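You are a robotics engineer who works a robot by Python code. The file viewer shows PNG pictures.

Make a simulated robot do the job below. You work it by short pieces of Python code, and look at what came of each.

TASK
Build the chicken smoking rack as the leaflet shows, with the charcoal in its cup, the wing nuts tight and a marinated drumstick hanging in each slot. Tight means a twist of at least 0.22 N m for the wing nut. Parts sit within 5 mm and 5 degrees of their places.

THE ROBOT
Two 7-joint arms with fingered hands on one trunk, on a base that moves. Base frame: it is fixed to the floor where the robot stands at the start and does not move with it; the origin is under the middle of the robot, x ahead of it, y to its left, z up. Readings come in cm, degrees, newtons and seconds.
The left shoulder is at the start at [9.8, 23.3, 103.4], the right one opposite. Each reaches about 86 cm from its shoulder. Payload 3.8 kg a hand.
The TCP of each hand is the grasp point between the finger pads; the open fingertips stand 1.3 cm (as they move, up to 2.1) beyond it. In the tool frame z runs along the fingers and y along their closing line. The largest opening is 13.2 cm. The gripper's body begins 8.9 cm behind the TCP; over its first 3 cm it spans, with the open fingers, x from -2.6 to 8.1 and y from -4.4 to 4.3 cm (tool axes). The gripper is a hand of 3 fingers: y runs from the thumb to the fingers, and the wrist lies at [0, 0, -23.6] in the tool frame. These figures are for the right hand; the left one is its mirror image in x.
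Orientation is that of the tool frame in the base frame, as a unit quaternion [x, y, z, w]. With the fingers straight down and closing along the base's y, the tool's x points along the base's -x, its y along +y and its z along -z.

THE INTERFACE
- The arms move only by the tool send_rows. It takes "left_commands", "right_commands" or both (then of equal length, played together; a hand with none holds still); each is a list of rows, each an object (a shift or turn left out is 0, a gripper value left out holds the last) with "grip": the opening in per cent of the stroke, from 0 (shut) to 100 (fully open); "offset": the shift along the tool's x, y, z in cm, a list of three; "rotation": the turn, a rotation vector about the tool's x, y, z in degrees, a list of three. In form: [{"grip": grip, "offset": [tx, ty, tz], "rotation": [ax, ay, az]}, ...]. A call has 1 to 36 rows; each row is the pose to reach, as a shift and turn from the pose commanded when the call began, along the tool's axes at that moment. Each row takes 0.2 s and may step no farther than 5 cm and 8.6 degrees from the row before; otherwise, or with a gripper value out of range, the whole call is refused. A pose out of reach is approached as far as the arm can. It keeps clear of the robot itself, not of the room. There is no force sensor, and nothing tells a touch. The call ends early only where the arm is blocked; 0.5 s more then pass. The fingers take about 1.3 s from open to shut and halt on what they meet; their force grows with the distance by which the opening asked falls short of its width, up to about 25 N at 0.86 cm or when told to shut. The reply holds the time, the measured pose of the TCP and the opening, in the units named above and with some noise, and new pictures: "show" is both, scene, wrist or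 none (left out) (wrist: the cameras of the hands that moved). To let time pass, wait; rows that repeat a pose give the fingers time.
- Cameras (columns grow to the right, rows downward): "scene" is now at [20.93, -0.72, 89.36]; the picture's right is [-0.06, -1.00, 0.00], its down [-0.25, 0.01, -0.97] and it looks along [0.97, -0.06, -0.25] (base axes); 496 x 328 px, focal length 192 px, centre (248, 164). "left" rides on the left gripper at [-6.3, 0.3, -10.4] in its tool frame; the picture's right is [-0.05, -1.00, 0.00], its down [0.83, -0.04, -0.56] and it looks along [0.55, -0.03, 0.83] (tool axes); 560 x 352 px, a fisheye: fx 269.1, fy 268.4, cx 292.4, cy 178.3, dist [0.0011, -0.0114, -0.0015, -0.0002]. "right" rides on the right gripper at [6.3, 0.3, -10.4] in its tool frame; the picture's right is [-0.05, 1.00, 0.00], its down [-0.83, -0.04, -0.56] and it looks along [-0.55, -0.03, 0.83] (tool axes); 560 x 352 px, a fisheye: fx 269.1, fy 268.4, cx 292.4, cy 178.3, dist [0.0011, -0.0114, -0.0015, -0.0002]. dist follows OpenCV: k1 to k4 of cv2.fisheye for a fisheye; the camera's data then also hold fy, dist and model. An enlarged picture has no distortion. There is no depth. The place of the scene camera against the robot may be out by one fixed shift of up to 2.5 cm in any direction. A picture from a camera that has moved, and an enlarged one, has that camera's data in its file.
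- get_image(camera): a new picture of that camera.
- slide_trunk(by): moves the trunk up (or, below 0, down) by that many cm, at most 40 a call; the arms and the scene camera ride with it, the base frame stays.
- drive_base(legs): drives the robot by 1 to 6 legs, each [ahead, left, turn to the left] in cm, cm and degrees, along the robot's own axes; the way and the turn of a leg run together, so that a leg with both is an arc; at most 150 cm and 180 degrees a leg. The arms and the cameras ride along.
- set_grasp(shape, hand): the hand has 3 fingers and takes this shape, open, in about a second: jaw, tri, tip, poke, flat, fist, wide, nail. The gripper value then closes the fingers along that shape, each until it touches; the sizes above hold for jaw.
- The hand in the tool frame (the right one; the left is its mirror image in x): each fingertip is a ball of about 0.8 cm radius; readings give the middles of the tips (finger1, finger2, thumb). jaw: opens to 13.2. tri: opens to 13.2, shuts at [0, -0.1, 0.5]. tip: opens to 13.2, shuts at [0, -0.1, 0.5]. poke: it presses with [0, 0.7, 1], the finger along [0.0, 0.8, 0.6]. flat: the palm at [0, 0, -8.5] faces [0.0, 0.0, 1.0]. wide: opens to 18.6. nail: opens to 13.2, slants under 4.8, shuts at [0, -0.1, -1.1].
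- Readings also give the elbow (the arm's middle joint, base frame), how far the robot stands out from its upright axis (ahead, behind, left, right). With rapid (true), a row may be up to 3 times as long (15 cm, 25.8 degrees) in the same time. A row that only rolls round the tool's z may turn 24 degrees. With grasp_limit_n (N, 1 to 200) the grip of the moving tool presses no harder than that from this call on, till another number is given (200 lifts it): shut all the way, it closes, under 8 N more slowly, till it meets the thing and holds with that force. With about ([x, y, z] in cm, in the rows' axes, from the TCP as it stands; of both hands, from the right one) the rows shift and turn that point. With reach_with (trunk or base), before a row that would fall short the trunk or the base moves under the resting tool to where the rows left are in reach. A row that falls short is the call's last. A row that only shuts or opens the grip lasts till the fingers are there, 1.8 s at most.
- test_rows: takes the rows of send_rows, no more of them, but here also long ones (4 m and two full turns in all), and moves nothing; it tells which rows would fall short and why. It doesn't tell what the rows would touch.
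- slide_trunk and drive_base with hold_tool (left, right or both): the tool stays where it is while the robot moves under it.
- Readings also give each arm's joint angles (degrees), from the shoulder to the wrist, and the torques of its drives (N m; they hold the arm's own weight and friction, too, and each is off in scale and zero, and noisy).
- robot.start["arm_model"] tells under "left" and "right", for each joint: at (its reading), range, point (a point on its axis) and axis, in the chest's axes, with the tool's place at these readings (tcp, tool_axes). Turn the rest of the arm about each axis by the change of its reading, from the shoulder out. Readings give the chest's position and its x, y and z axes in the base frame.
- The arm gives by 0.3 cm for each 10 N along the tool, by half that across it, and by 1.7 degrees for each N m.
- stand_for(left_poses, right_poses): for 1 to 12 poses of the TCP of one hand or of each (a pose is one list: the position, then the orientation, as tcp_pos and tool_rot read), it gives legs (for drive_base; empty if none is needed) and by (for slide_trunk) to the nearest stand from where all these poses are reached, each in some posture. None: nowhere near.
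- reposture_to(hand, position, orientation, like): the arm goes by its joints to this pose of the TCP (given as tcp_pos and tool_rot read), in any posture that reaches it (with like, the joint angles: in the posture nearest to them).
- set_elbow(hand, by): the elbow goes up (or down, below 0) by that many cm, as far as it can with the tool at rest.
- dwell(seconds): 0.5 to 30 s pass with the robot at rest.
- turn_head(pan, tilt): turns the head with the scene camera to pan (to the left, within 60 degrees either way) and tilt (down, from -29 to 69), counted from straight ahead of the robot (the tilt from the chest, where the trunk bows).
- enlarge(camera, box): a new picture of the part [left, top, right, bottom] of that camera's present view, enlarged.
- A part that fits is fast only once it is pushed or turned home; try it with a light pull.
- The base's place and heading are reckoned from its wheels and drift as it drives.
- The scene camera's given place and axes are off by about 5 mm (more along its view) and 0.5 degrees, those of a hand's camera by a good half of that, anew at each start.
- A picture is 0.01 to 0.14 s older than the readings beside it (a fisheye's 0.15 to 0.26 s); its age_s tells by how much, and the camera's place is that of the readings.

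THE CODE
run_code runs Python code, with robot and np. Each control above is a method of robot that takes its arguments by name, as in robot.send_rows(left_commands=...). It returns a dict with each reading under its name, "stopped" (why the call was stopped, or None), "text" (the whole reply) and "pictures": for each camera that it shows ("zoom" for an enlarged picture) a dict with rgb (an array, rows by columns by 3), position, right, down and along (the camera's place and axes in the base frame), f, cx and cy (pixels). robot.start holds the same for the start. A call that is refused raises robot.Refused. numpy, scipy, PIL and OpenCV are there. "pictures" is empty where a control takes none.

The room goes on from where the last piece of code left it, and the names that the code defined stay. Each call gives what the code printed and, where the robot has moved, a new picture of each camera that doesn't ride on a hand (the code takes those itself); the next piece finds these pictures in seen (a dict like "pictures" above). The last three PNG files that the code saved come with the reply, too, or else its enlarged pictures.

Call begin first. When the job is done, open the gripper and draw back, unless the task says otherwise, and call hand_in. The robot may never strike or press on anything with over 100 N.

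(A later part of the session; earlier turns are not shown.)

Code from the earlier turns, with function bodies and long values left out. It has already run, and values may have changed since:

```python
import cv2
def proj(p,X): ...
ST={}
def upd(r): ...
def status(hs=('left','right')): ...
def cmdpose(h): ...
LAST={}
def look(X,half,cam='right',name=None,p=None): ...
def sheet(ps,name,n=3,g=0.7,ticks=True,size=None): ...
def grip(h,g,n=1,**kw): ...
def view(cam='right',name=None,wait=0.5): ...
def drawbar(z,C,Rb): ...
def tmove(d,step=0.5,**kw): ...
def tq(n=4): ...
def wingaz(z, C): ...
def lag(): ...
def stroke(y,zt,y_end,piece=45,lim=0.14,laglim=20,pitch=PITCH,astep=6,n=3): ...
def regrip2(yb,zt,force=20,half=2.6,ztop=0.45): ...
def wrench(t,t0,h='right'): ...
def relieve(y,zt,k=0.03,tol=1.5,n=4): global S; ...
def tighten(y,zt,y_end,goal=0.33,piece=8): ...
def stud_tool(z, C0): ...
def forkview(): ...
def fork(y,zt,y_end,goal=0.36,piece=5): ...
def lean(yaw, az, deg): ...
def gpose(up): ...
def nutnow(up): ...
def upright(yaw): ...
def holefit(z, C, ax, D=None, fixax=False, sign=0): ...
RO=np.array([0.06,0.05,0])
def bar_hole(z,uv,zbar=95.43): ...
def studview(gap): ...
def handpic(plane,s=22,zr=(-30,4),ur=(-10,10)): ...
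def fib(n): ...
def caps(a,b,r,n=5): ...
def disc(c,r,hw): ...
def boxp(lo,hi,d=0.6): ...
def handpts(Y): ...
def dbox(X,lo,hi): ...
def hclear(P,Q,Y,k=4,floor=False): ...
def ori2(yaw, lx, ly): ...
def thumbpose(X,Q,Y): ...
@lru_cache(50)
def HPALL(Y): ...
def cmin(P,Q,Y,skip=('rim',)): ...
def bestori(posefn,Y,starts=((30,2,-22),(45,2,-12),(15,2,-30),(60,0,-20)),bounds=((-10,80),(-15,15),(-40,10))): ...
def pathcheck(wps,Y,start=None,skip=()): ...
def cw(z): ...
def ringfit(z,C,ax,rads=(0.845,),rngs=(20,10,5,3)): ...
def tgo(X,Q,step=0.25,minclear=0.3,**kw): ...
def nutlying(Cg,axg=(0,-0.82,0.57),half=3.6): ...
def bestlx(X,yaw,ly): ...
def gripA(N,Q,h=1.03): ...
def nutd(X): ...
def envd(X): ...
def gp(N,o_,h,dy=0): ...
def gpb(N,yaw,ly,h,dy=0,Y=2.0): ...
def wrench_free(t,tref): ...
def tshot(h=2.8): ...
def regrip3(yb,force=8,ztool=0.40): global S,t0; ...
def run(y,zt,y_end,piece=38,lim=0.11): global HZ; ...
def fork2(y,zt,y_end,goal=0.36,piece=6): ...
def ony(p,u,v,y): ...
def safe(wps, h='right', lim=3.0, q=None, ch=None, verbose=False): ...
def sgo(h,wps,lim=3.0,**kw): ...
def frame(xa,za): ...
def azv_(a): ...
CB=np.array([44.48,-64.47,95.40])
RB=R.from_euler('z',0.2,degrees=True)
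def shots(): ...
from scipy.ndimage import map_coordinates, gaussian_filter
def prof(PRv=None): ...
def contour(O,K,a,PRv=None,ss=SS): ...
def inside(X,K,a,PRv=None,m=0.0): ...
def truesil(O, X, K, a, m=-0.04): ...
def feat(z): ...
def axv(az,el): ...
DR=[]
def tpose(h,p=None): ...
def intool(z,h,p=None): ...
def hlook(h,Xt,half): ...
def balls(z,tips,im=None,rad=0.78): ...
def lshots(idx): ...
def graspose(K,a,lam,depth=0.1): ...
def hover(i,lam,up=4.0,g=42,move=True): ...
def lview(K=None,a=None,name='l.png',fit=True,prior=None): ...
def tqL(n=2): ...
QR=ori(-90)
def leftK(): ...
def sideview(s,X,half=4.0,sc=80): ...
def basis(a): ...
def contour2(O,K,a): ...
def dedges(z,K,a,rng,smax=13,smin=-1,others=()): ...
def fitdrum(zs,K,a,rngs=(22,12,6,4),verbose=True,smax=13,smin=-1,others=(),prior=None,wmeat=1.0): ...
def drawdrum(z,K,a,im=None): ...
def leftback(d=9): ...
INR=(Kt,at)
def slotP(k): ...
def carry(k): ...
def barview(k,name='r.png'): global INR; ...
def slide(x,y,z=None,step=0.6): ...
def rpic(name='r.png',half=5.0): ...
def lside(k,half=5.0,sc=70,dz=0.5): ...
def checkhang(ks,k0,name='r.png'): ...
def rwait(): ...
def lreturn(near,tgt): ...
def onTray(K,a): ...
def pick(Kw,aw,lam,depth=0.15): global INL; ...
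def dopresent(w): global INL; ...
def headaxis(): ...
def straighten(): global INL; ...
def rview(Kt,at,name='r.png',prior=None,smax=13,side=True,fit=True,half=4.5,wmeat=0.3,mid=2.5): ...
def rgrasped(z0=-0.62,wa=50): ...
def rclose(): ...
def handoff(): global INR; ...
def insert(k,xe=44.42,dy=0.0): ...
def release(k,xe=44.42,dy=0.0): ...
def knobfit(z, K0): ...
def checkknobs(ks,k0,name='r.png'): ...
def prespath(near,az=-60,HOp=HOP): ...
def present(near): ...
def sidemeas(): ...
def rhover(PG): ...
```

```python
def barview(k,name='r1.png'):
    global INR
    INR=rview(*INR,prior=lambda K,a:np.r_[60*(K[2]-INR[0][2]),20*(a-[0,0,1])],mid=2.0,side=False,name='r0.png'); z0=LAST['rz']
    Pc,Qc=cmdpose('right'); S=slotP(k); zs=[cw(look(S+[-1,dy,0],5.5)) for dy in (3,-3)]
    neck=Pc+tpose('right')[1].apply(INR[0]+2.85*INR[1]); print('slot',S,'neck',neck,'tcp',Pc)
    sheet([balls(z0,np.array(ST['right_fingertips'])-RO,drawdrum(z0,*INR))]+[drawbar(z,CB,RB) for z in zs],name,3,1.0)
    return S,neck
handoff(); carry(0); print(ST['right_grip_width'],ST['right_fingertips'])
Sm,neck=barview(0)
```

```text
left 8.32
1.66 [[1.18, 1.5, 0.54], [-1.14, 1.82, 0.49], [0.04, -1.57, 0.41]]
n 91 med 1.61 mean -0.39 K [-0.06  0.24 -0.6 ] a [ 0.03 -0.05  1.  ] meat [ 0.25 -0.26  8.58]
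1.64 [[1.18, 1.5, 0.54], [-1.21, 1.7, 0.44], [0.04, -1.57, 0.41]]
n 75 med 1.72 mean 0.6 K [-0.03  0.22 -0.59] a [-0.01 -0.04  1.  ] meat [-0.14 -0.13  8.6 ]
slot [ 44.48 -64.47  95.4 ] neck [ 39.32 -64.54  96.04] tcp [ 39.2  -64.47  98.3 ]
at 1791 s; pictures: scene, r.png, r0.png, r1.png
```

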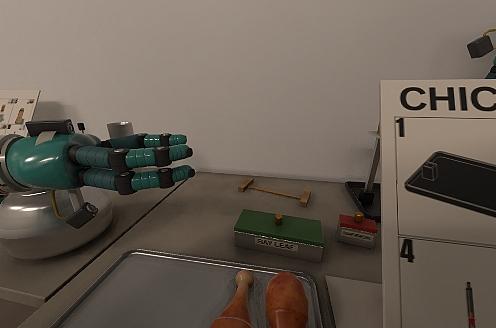

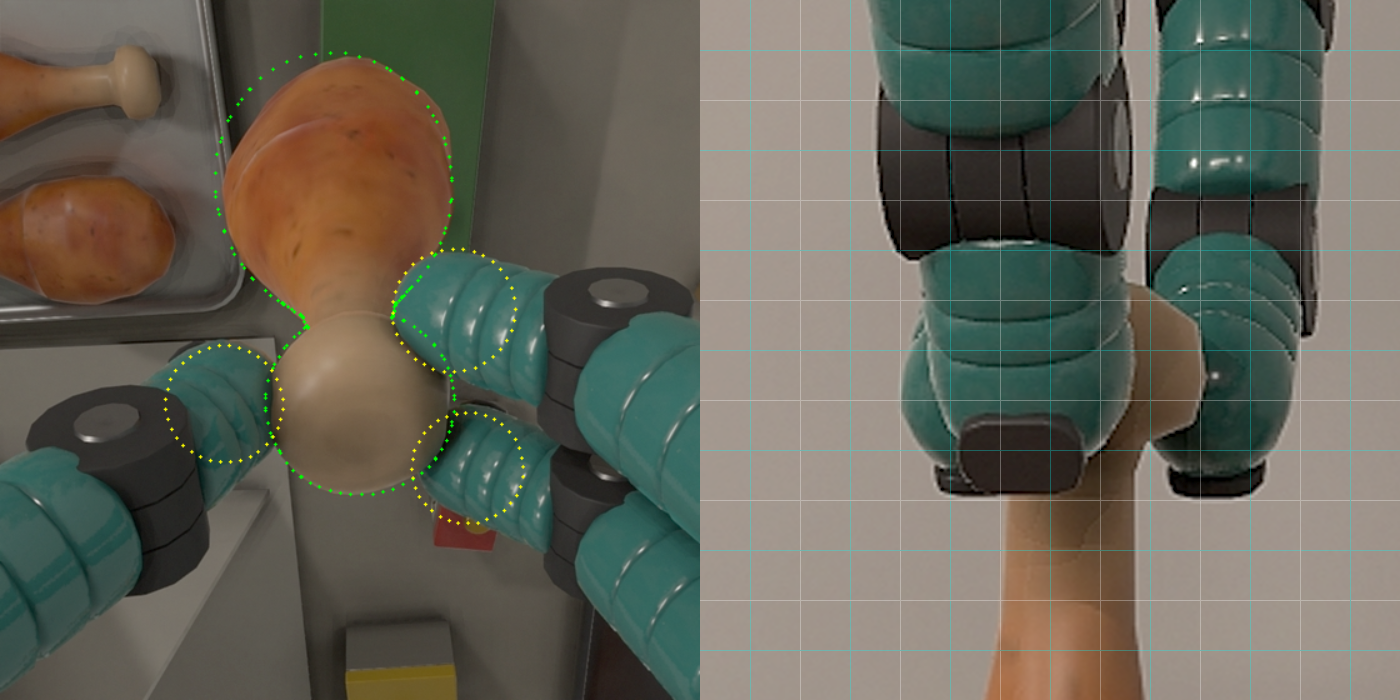

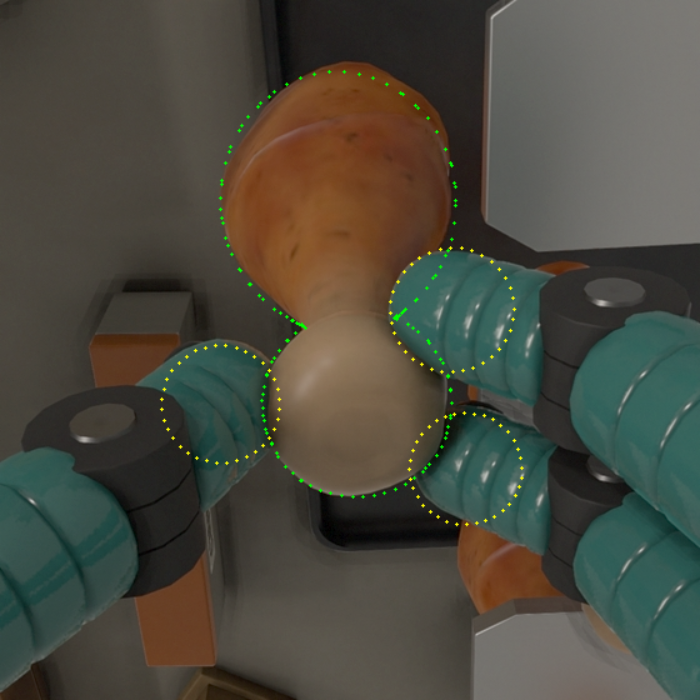

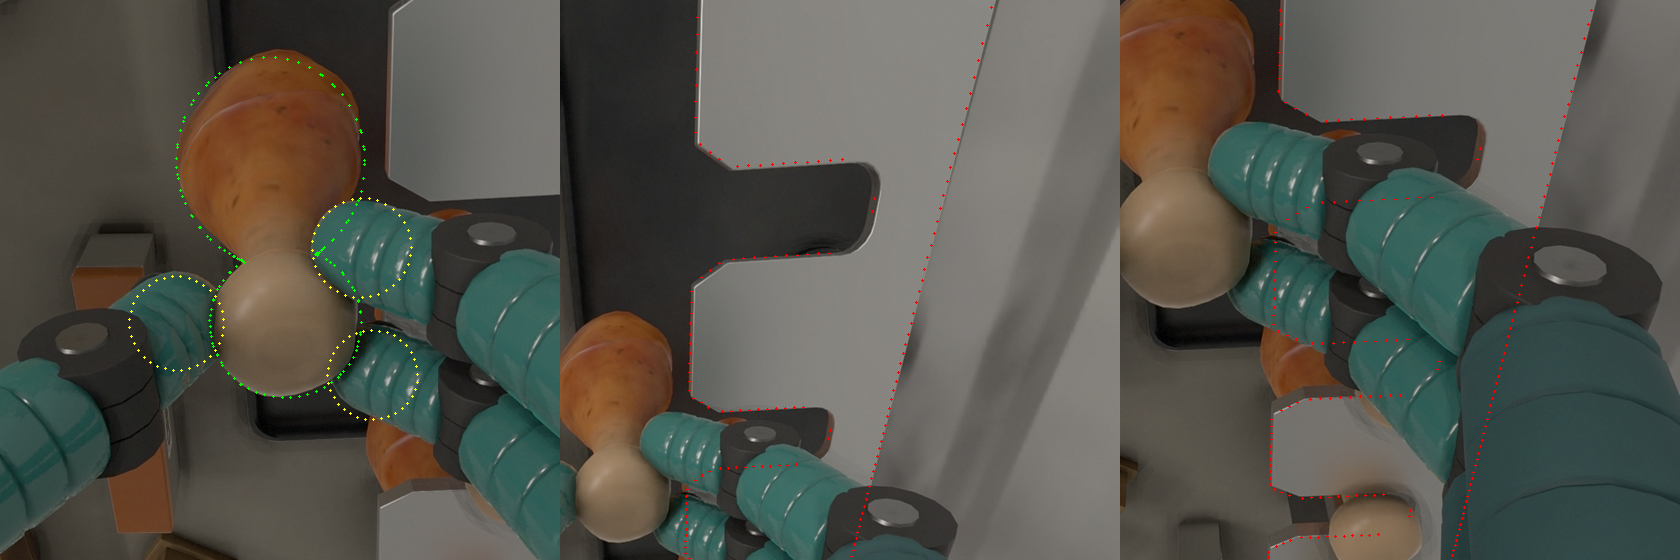

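```python
yk=insert(0,44.45)
```

```text
1.64 1.63 [[1.18, 1.5, 0.54], [-1.21, 1.7, 0.44], [0.04, -1.57, 0.41]]
at 1796 s; pictures: scene, r.png
```

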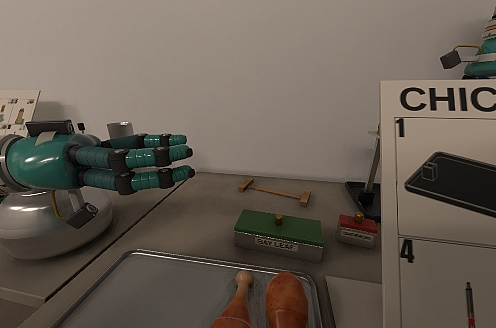

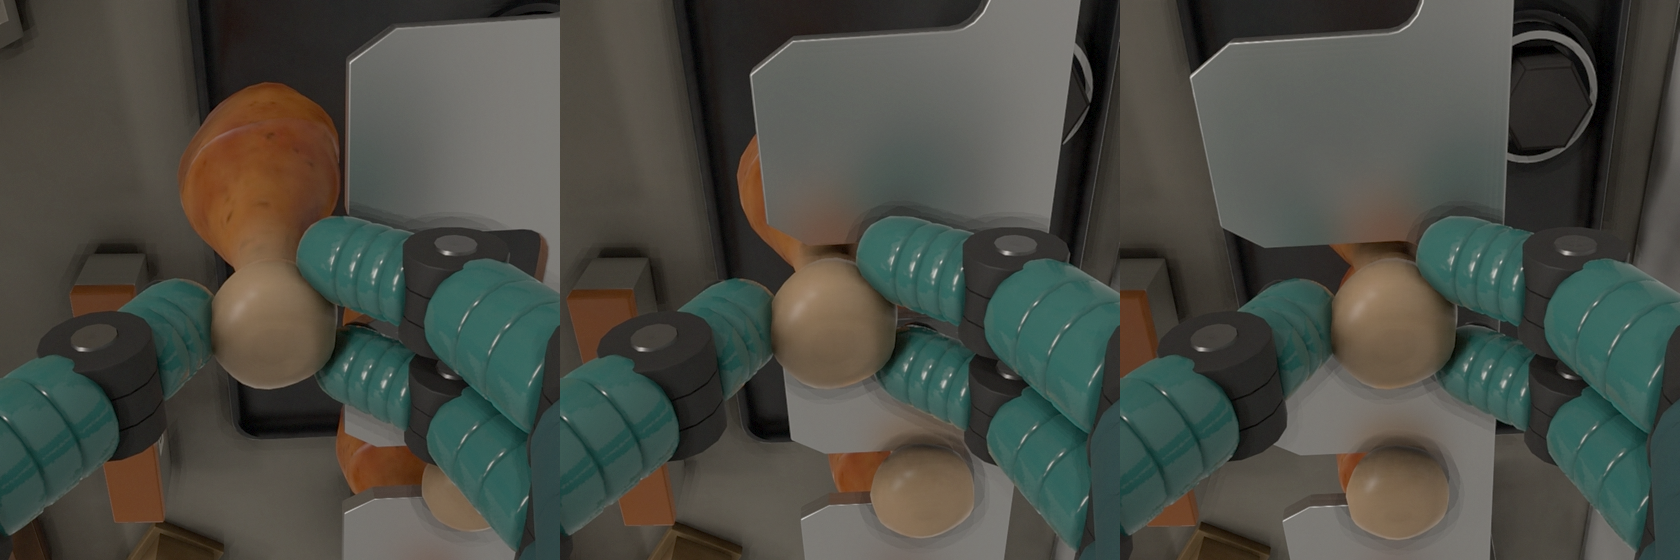

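```python
release(0,44.45); checkknobs([0,-1],0)
rwait(); lreturn(1,(10,-16)); status(['left'])
K,a=onTray(*DR[3]); P,Q=graspose(K,a,8); zt=Q.apply([0,0,1.])
safe([(P-9*zt,Q),(P,Q)],'left',lim=0.5,verbose=True)
```

```text
0.2 [-0.1   0.12  0.84  0.03] 1.63
0.33 [0.07 0.23 0.41 0.01] 1.66
2.88
n 199 med 0.45 in1.5 0.88 C [ 44.47 -64.56  95.41] rot [-0.02 -2.04  0.21] holes [ 44.42 -49.06  95.41] [ 44.53 -80.06  95.42]
slot 0 knob from place [ 0.1  -0.18] 37 0.85
slot -1 knob from place [-0.02  0.09] 40 1.24
left at [  9.85 -15.67  95.86] err [-0.15  0.33 -0.14] ang [ 0.31  0.11 -0.16] w 5.5
t 1815.4 base [-23.76 -34.94] 25.1 chest [-24.14 -35.31 117.21] trunk [-46.8, 1.3]
left [  9.85 -15.67  95.86] x [-0.99  0.   -0.14] y [0.   1.   0.01] z [ 0.14  0.   -0.99] w 5.5 jaw
   q [97.4, 44.8, -75.0, 118.0, -94.3, 83.8, -21.3] elbow [ -7.33  10.68 120.88] tq [13.4, 3.15, 6.92, -0.14, -0.25, -0.06, 0.18]
[ 11.1 -23.1  89.8] [ 92.  30. -76.  99. -86.  82. -28.] [41.9 14.   8.  11.2] elbow [ -3.    5.  115.4]
[ 10.1 -24.4  80.9] [ 85.  26. -83.  95. -95.  75. -28.] [39.6 10.7  7.7 11.3] elbow [ -3.1   3.6 110.4]
at 1815 s; pictures: scene, r.png
```

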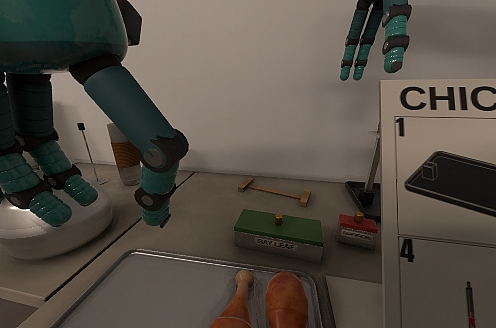

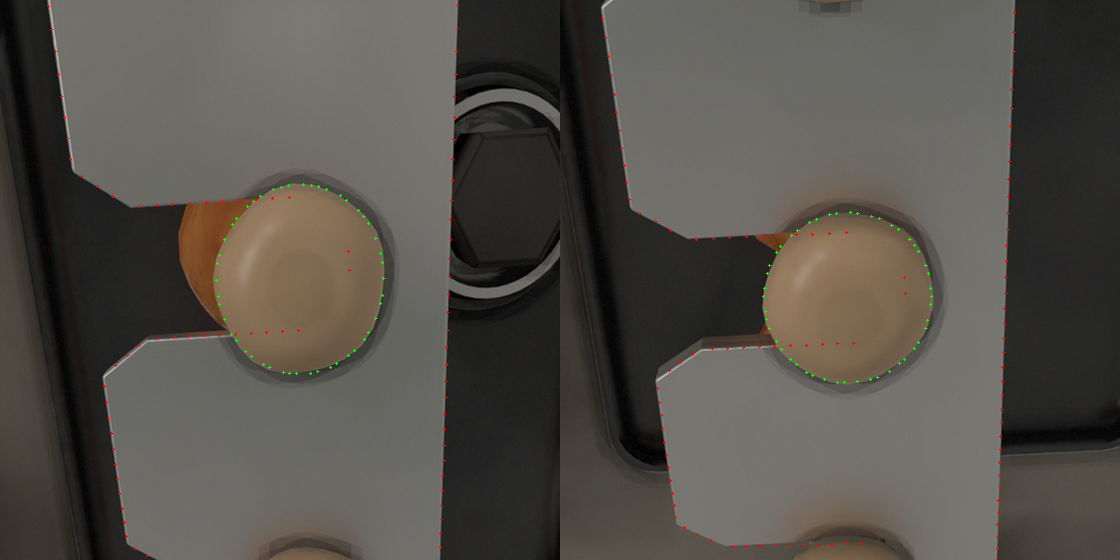

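```python
Kw,aw=hover(3,8)
```

```text
left at [ 10.38 -23.57  84.68] err [-0.16  0.24 -0.17] ang [ 0.37 -0.02 -0.05] w 5.5
n 170 med 0.99 mean -0.67 K [-9.15 -0.32  4.36] a [ 1.  0. -0.] meat [ 0.05 -0.28  4.36]
in commanded terms: meat [ 10.03 -24.7   80.59] a [-0.99 -0.01  0.11] shift [ 0.01 -0.28  0.04]
at 1818 s; pictures: scene, l.png
```

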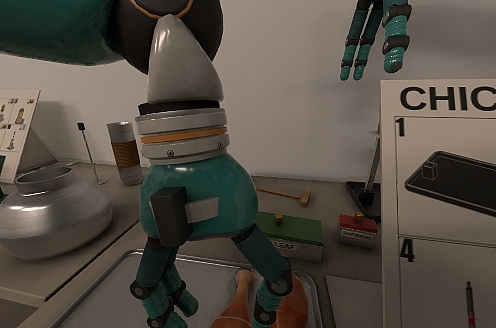

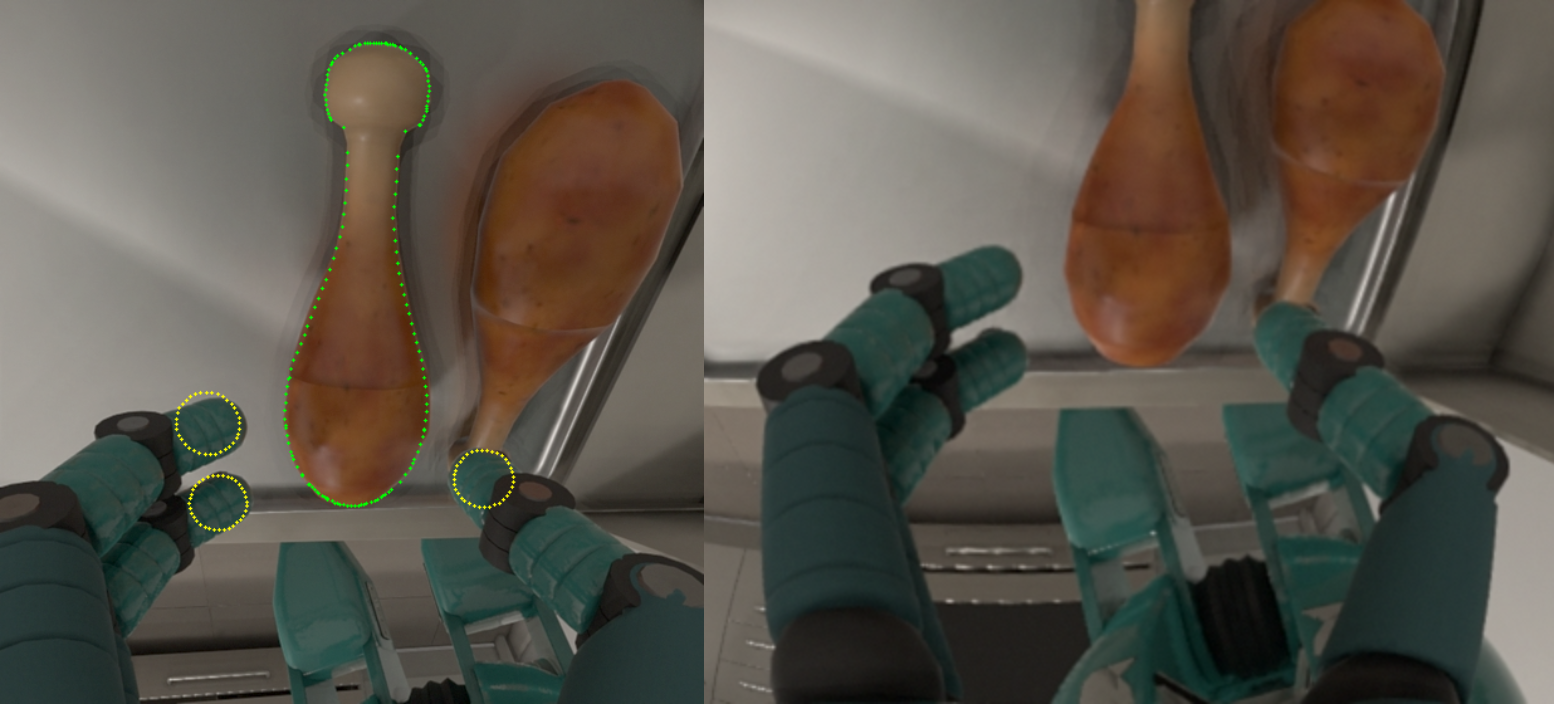

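```python
pick(Kw,aw,8)
```

```text
left at [  9.89 -24.52  80.69] err [-0.22  0.13 -0.21] ang [0.37 0.03 0.35] w 5.5
force [ 0.12 -0.16 -0.55 -0.01]
n 168 med 0.91 mean -0.21 K [-9.13  0.02  0.2 ] a [1.   0.   0.01] meat [0.07 0.05 0.34]
w 4.18
4.12 [[-1.14, 2.82, 0.53], [1.18, 2.83, 0.52], [-0.01, -2.89, 0.45]]
n 176 med 0.56 mean 0.26 K [-9.17  0.01  0.57] a [ 1.    0.01 -0.04] meat [0.02 0.15 0.24]
4.13
at 1827 s; pictures: scene, l0.png, l.png
```

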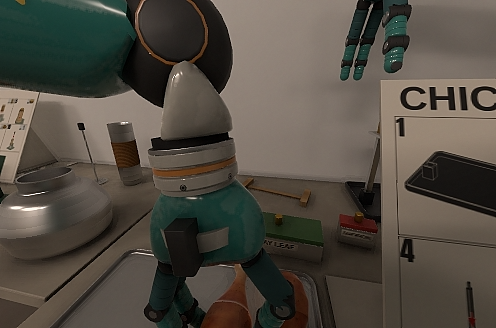

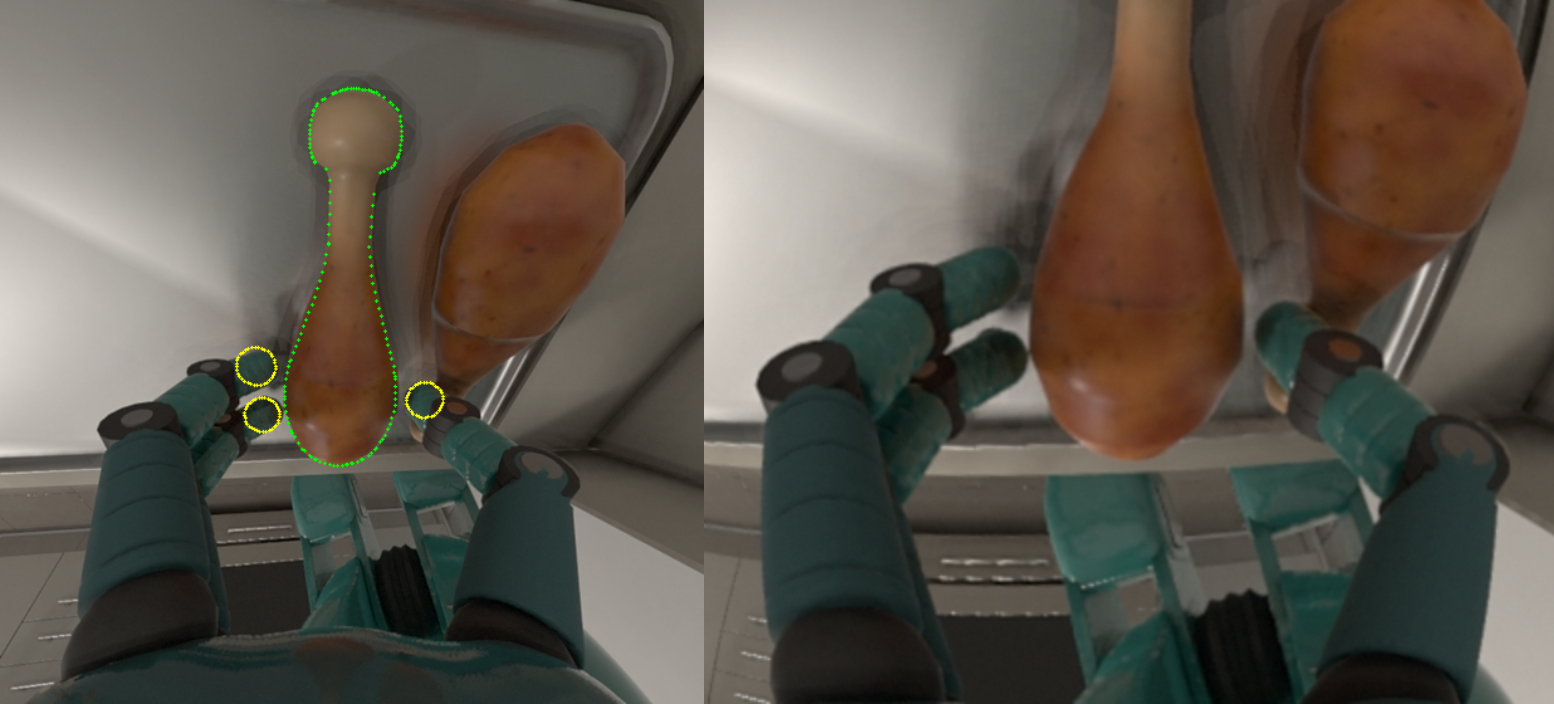

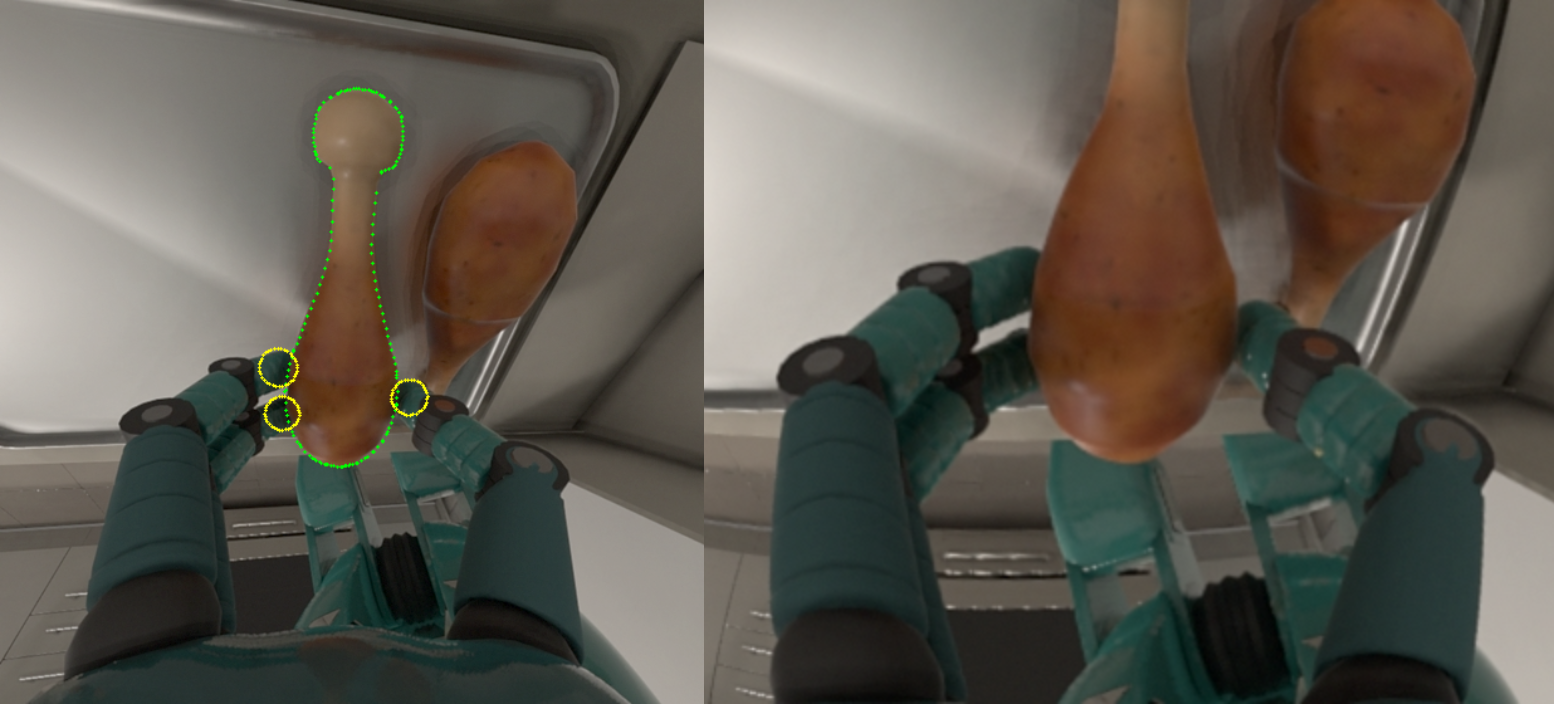

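```python
dopresent(present(0))
```

```text
tilt fix [-0.43  0.75  0.  ]
every row is in reach
left fingertips at the last pose, as n
[90.9, 51.1, -75.5, 126.0, -116.6, 69.3, -31.0] [-10.25  13.46 118.62] 4.11
left at [ 17.94 -18.17  95.69] err [-0.22  0.13 -0.31] ang [ 0.27  0.03 -0.11] w 4.11
[81.2, 54.9, -75.3, 125.2, -134.5, 45.5, -41.8] [-13.94  15.53 114.86] 4.11
left at [ 21.79 -20.39  96.33] err [-0.3   0.26 -0.17] ang [ 0.33 -0.28 -0.08] w 4.05
[75.6, 53.6, -78.8, 111.7, -137.5, 9.3, -56.9] [-14.46  15.39 111.83] 4.05
[81.3, 41.2, -93.3, 83.5, -141.0, -35.5, -52.1] [ -8.66  10.95 110.74] 4.05
n 172 med 0.51 mean 0.09 K [-9.19 -0.    0.57] a [ 1.    0.01 -0.03] meat [0.   0.06 0.3 ]
knob [ 26.33 -23.36 105.94] [-0.03  0.02 -1.  ]
at 1835 s; pictures: scene, l.png, s.png
```

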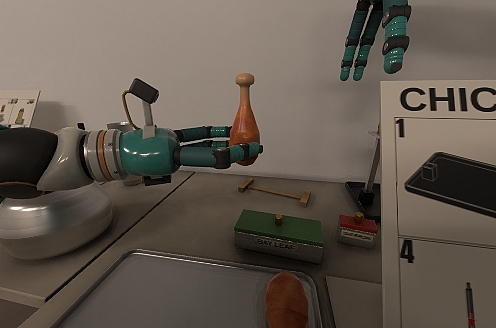

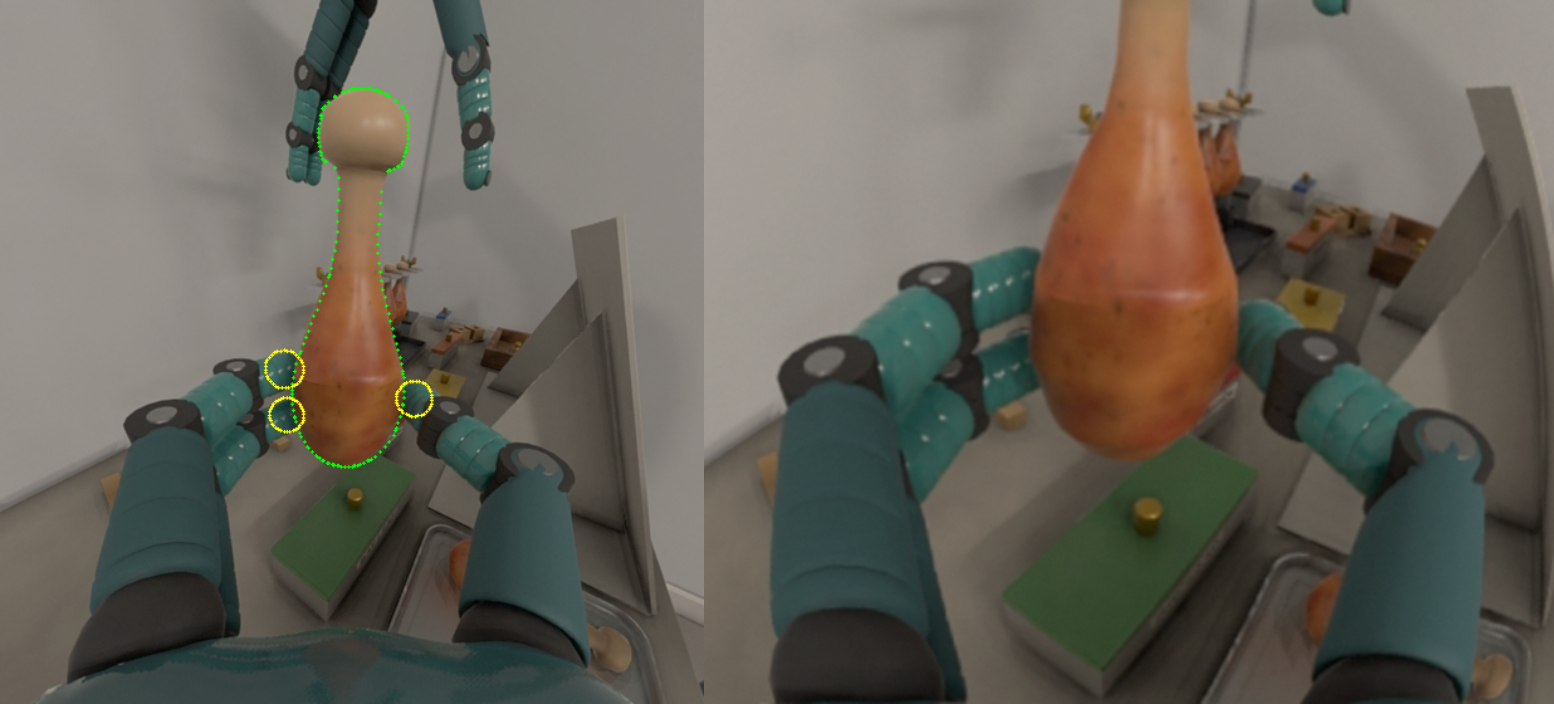

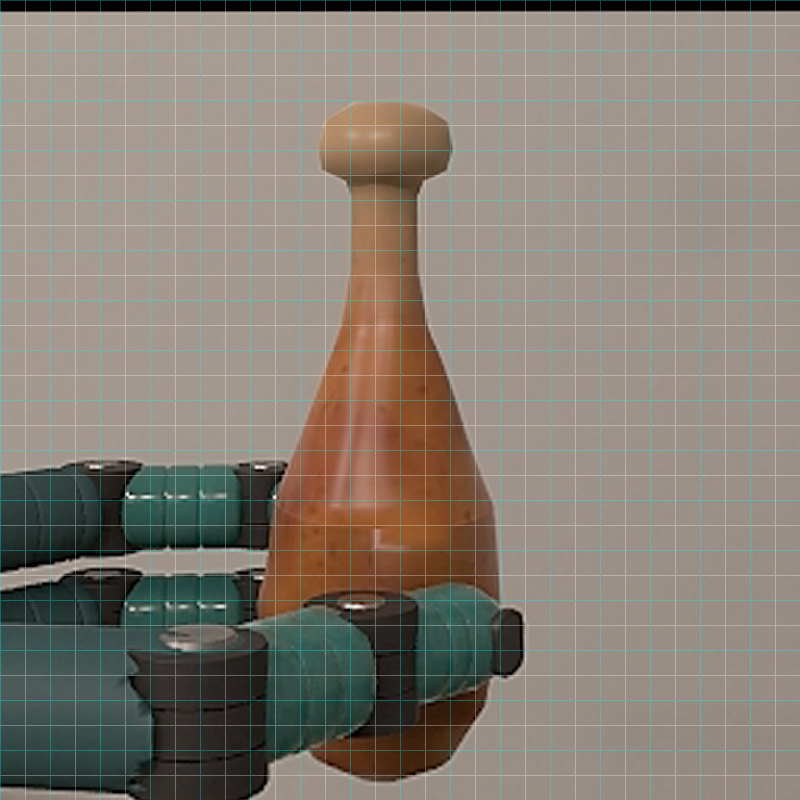

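```python
Kt,at=rhover((26.0,-22.9,105.5))
```

```text
n 68 med 0.91 mean -0.03 K [-0.03  0.09  2.49] a [-0.01 -0.    1.  ] meat [-0.09  0.08 11.69]
knob top 288 centre 384.0 nails [(np.float64(286.0), np.int32(107), np.int32(142)), (np.float64(328.0), np.int32(206), np.int32(88)), (np.float64(545.0), np.int32(200), np.int32(90))]
at 1838 s; pictures: scene, r.png
```

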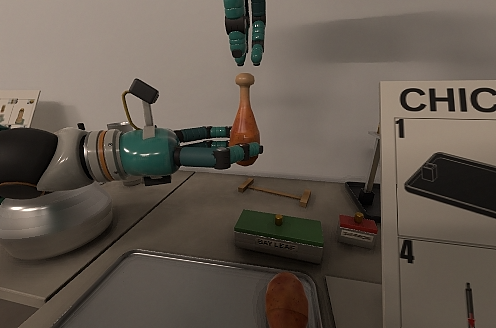

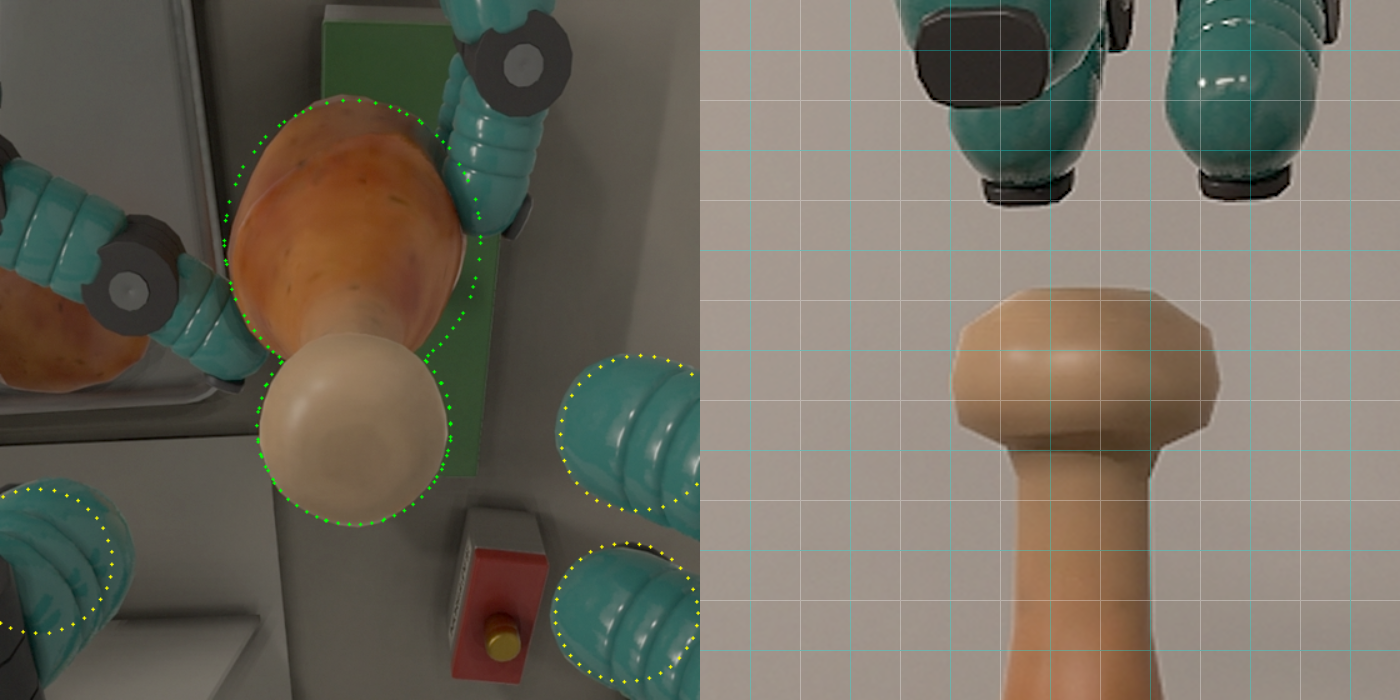

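```python
tmove([-0.08,0.03,0.7]); tmove([0,0,2.5],step=0.7); upd(robot.dwell(seconds=0.5))
Kt,at=rclose()
```

```text
w 1.84
1.74 [[1.2, 1.73, 0.52], [-1.21, 1.47, 0.52], [-0.05, -1.77, 0.35]] 4.12
n 63 med 1.44 mean -0.31 K [ 0.02  0.08 -0.62] a [-0.01  0.    1.  ] meat [-0.06  0.1   8.58]
at 1843 s; pictures: scene, r.png
```

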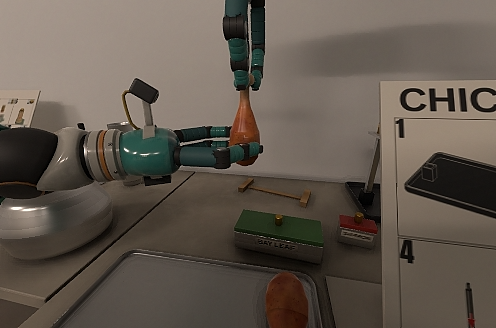

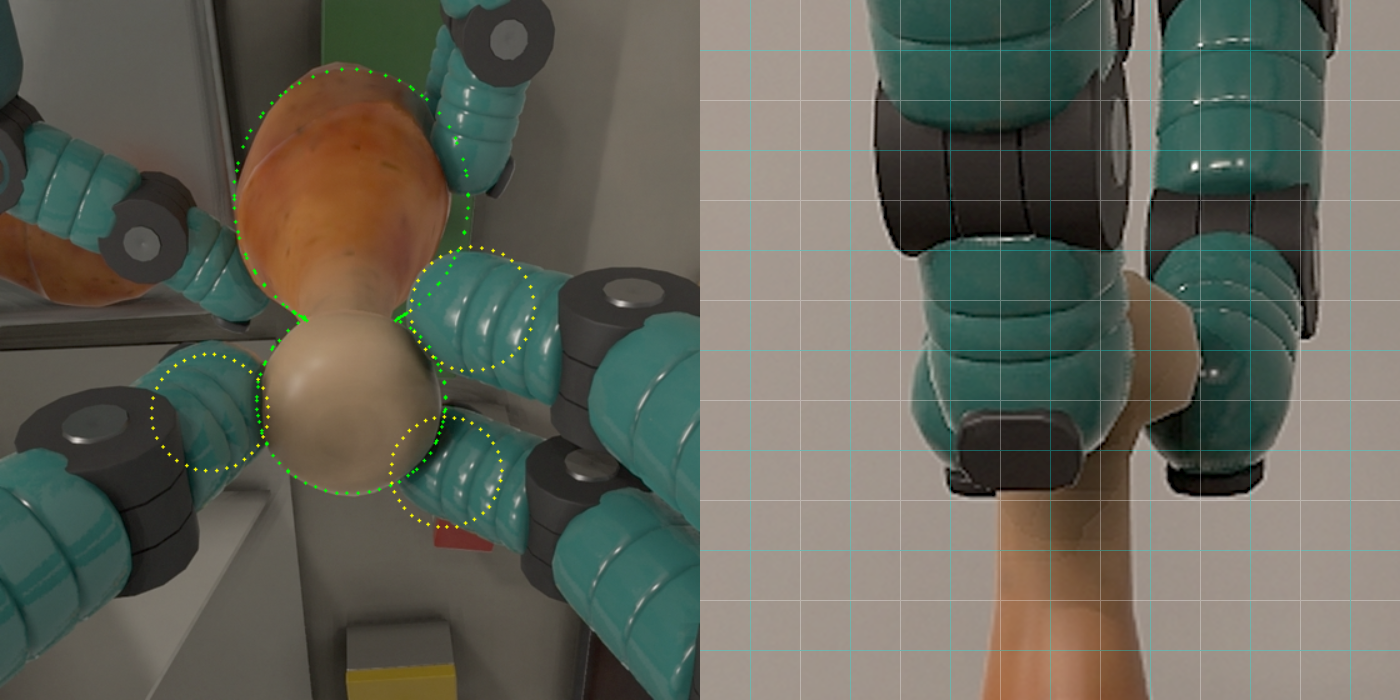

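```python
handoff(); carry(1); print(ST['right_grip_width'],ST['right_fingertips'])
Sm,neck=barview(1)
```

```text
left 8.33
1.76 [[1.2, 1.73, 0.52], [-1.27, 1.4, 0.45], [0.07, -1.76, 0.39]]
left at [ 21.19 -15.11  96.79] err [-0.31  0.09 -0.21] ang [0.19 0.17 0.06] w 8.33
n 106 med 1.31 mean -0.45 K [ 0.01  0.06 -0.62] a [ 0.02 -0.03  1.  ] meat [ 0.16 -0.18  8.58]
1.7 [[1.23, 1.7, 0.52], [-1.27, 1.4, 0.45], [0.05, -1.65, 0.41]]
n 94 med 1.28 mean -0.25 K [ 0.02  0.09 -0.62] a [ 0.   -0.03  1.  ] meat [ 0.06 -0.16  8.58]
slot [ 44.46 -58.86  95.4 ] neck [ 39.22 -58.83  96.07] tcp [ 39.2  -58.86  98.3 ]
at 1854 s; pictures: scene, r.png, r0.png, r1.png
```

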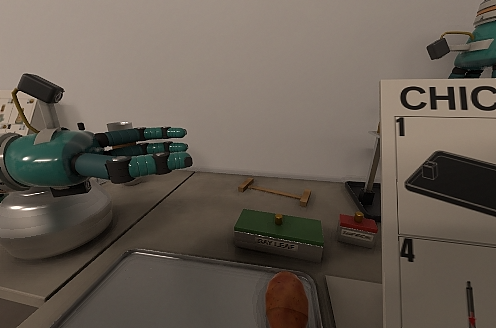

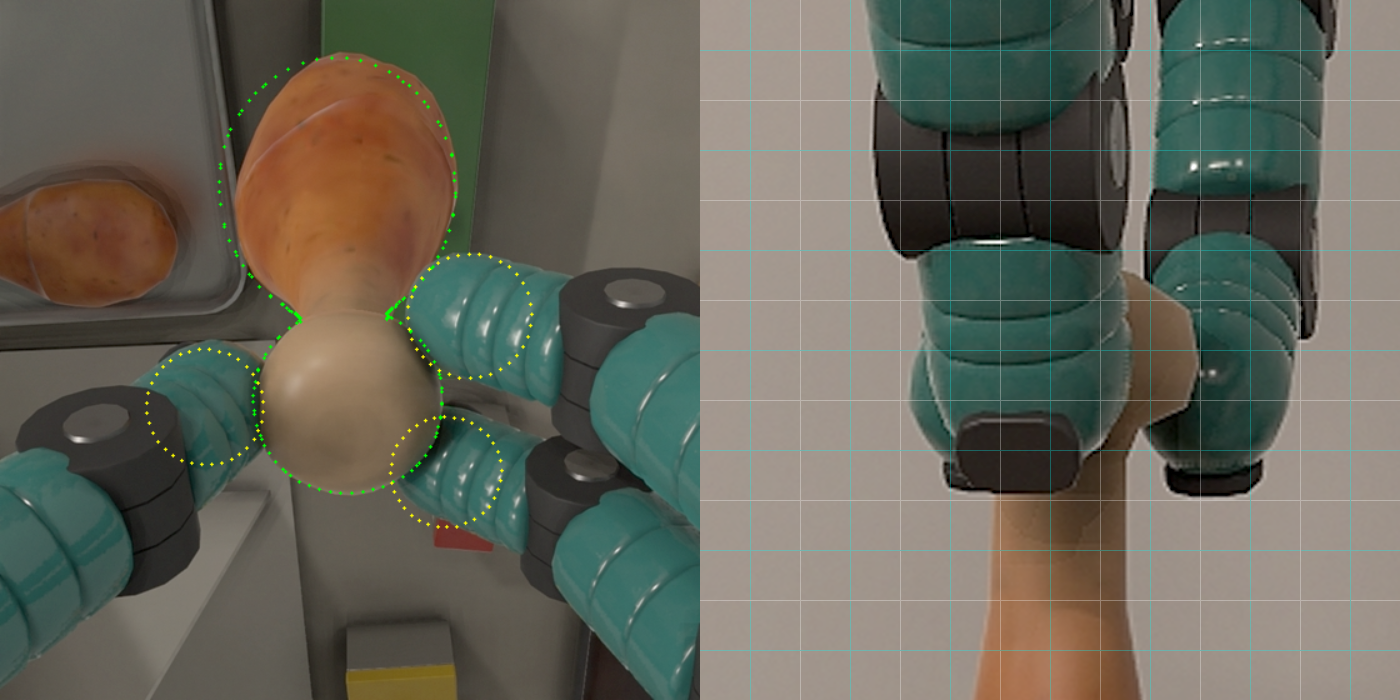

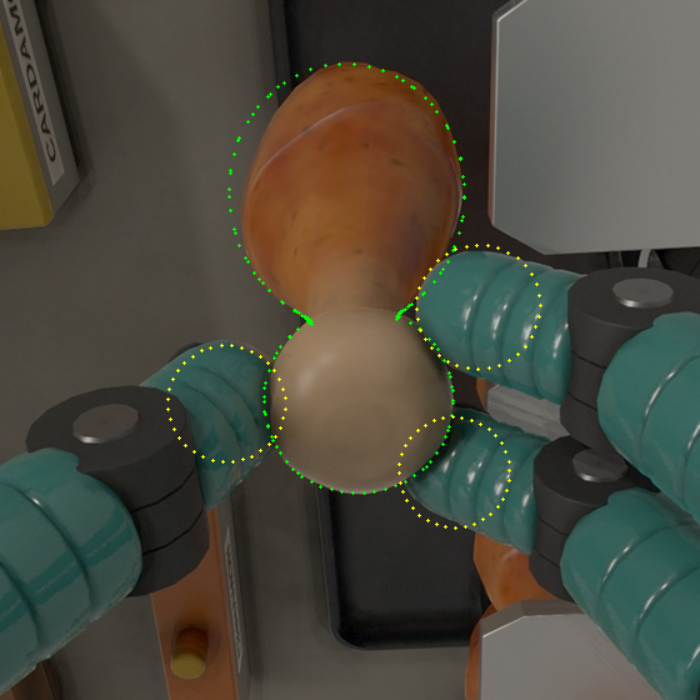

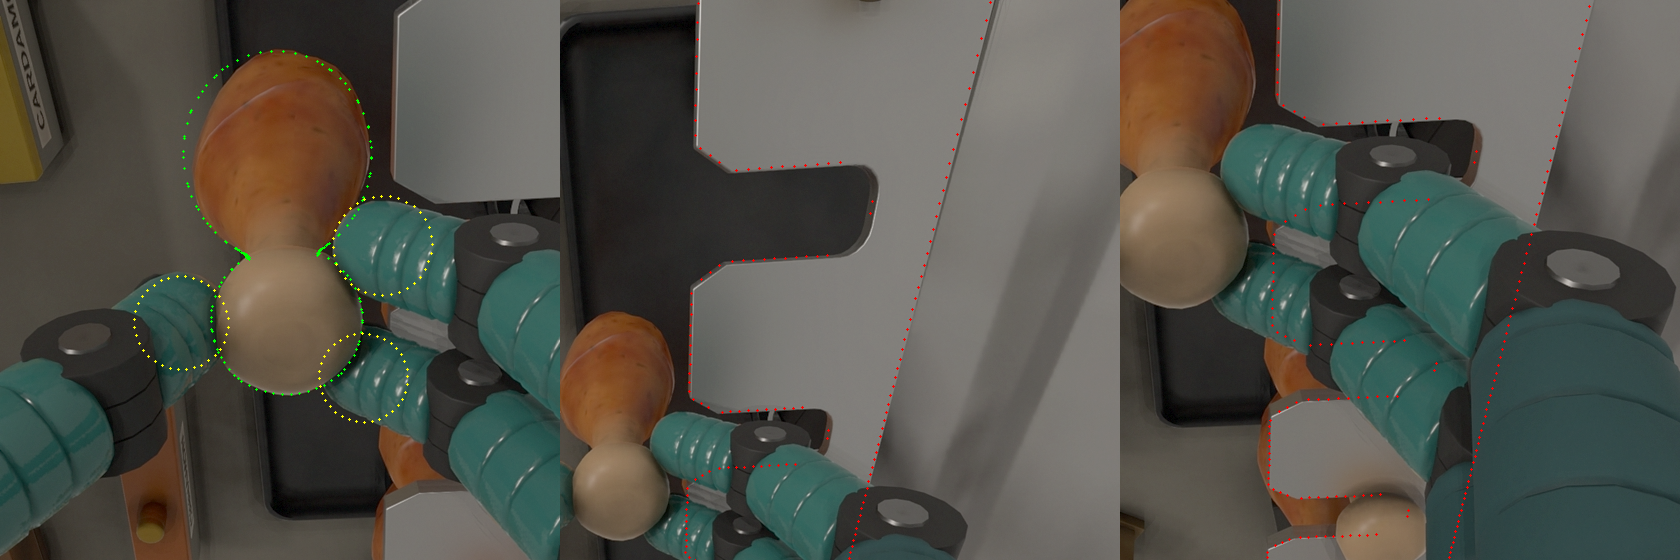

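```python
yk=insert(1,44.52)
```

```text
1.65 1.65 [[1.23, 1.7, 0.52], [-1.27, 1.4, 0.45], [0.05, -1.65, 0.41]]
at 1860 s; pictures: scene, r.png
```

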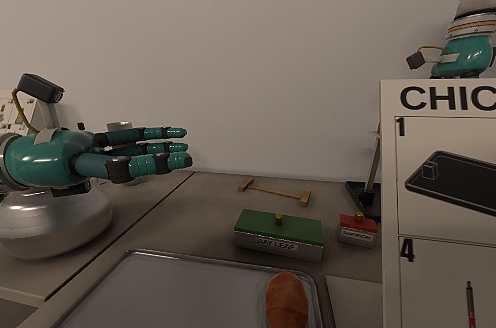

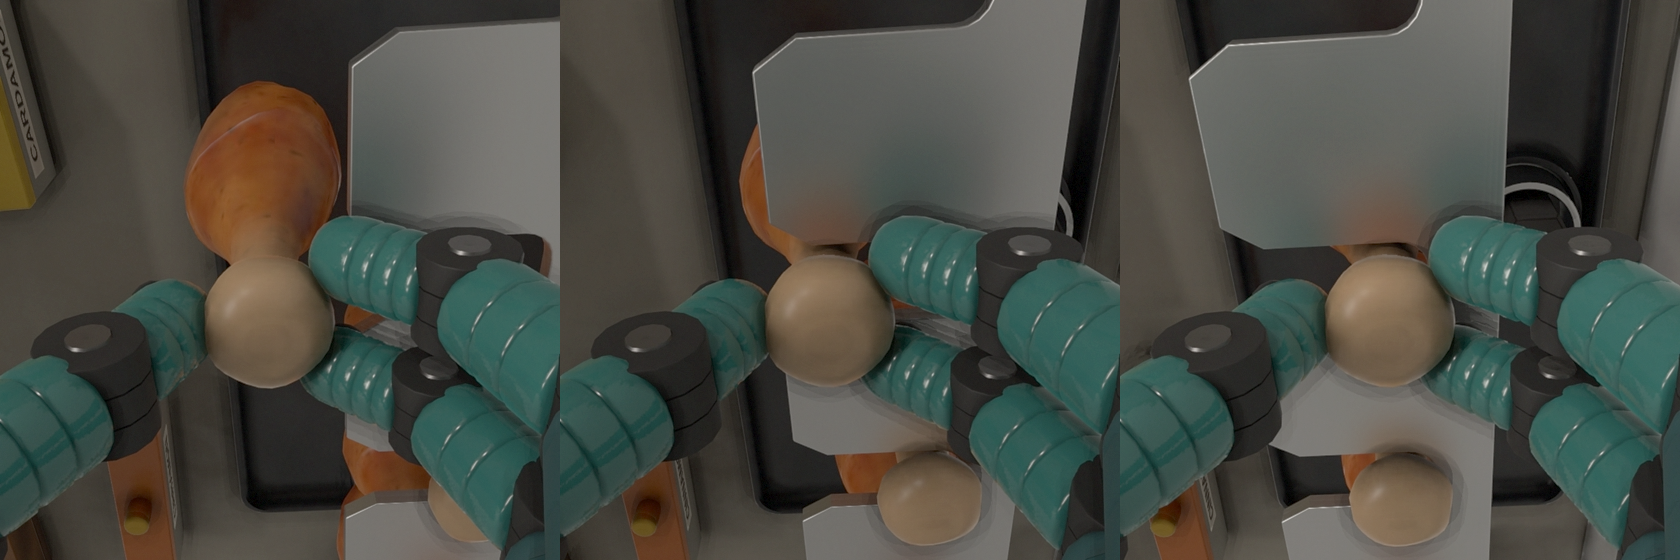

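```python
release(1,44.52); checkknobs([1,0],1)
rwait(); lreturn(0,(15.5,-19))
K,a=onTray(*DR[4]); P,Q=graspose(K,a,12); zt=Q.apply([0,0,1.])
sgo('left',[(P-9*zt+[0,5,0],Q),(P-4.5*zt+[0,4,0],Q)],grip=42,hold=1,lim=1.0)
p=view('left','l.png'); status(['left'])
for v in (60,200,300):
    pass
```

```text
0.2 [0.02 0.17 0.14 0.04] 1.64
0.33 [0.06 0.03 0.17 0.01] 1.63
2.72
n 195 med 0.49 in1.5 0.9 C [ 44.49 -64.43  95.4 ] rot [ 0.01 -2.65  0.19] holes [ 44.44 -48.93  95.41] [ 44.55 -79.93  95.4 ]
slot 1 knob from place [0.08 0.18] 38 1.07
slot 0 knob from place [ 0.09 -0.11] 39 1.15
left at [ 15.28 -18.9   95.81] err [-0.22  0.1  -0.19] ang [-0.17  0.2   0.07] w 5.58
left at [ 14.85 -24.82  85.1 ] err [-0.24  0.05 -0.18] ang [ 0.46  0.11 -0.2 ] w 5.58
t 1880.0 base [-23.76 -34.94] 25.1 chest [-24.04 -35.29 117.17] trunk [-46.8, 1.3]
left [ 14.84 -24.85  85.08] x [-0.99  0.   -0.11] y [ 0.02  0.98 -0.2 ] z [ 0.11 -0.2  -0.97] w 5.58 jaw
   q [88.9, 29.4, -81.2, 99.7, -100.3, 67.9, -26.7] elbow [ -3.6    4.94 113.34] tq [14.92, 3.29, 7.2, 1.83, -0.06, -0.21, 0.18]
at 1880 s; pictures: scene, r.png, l.png
```

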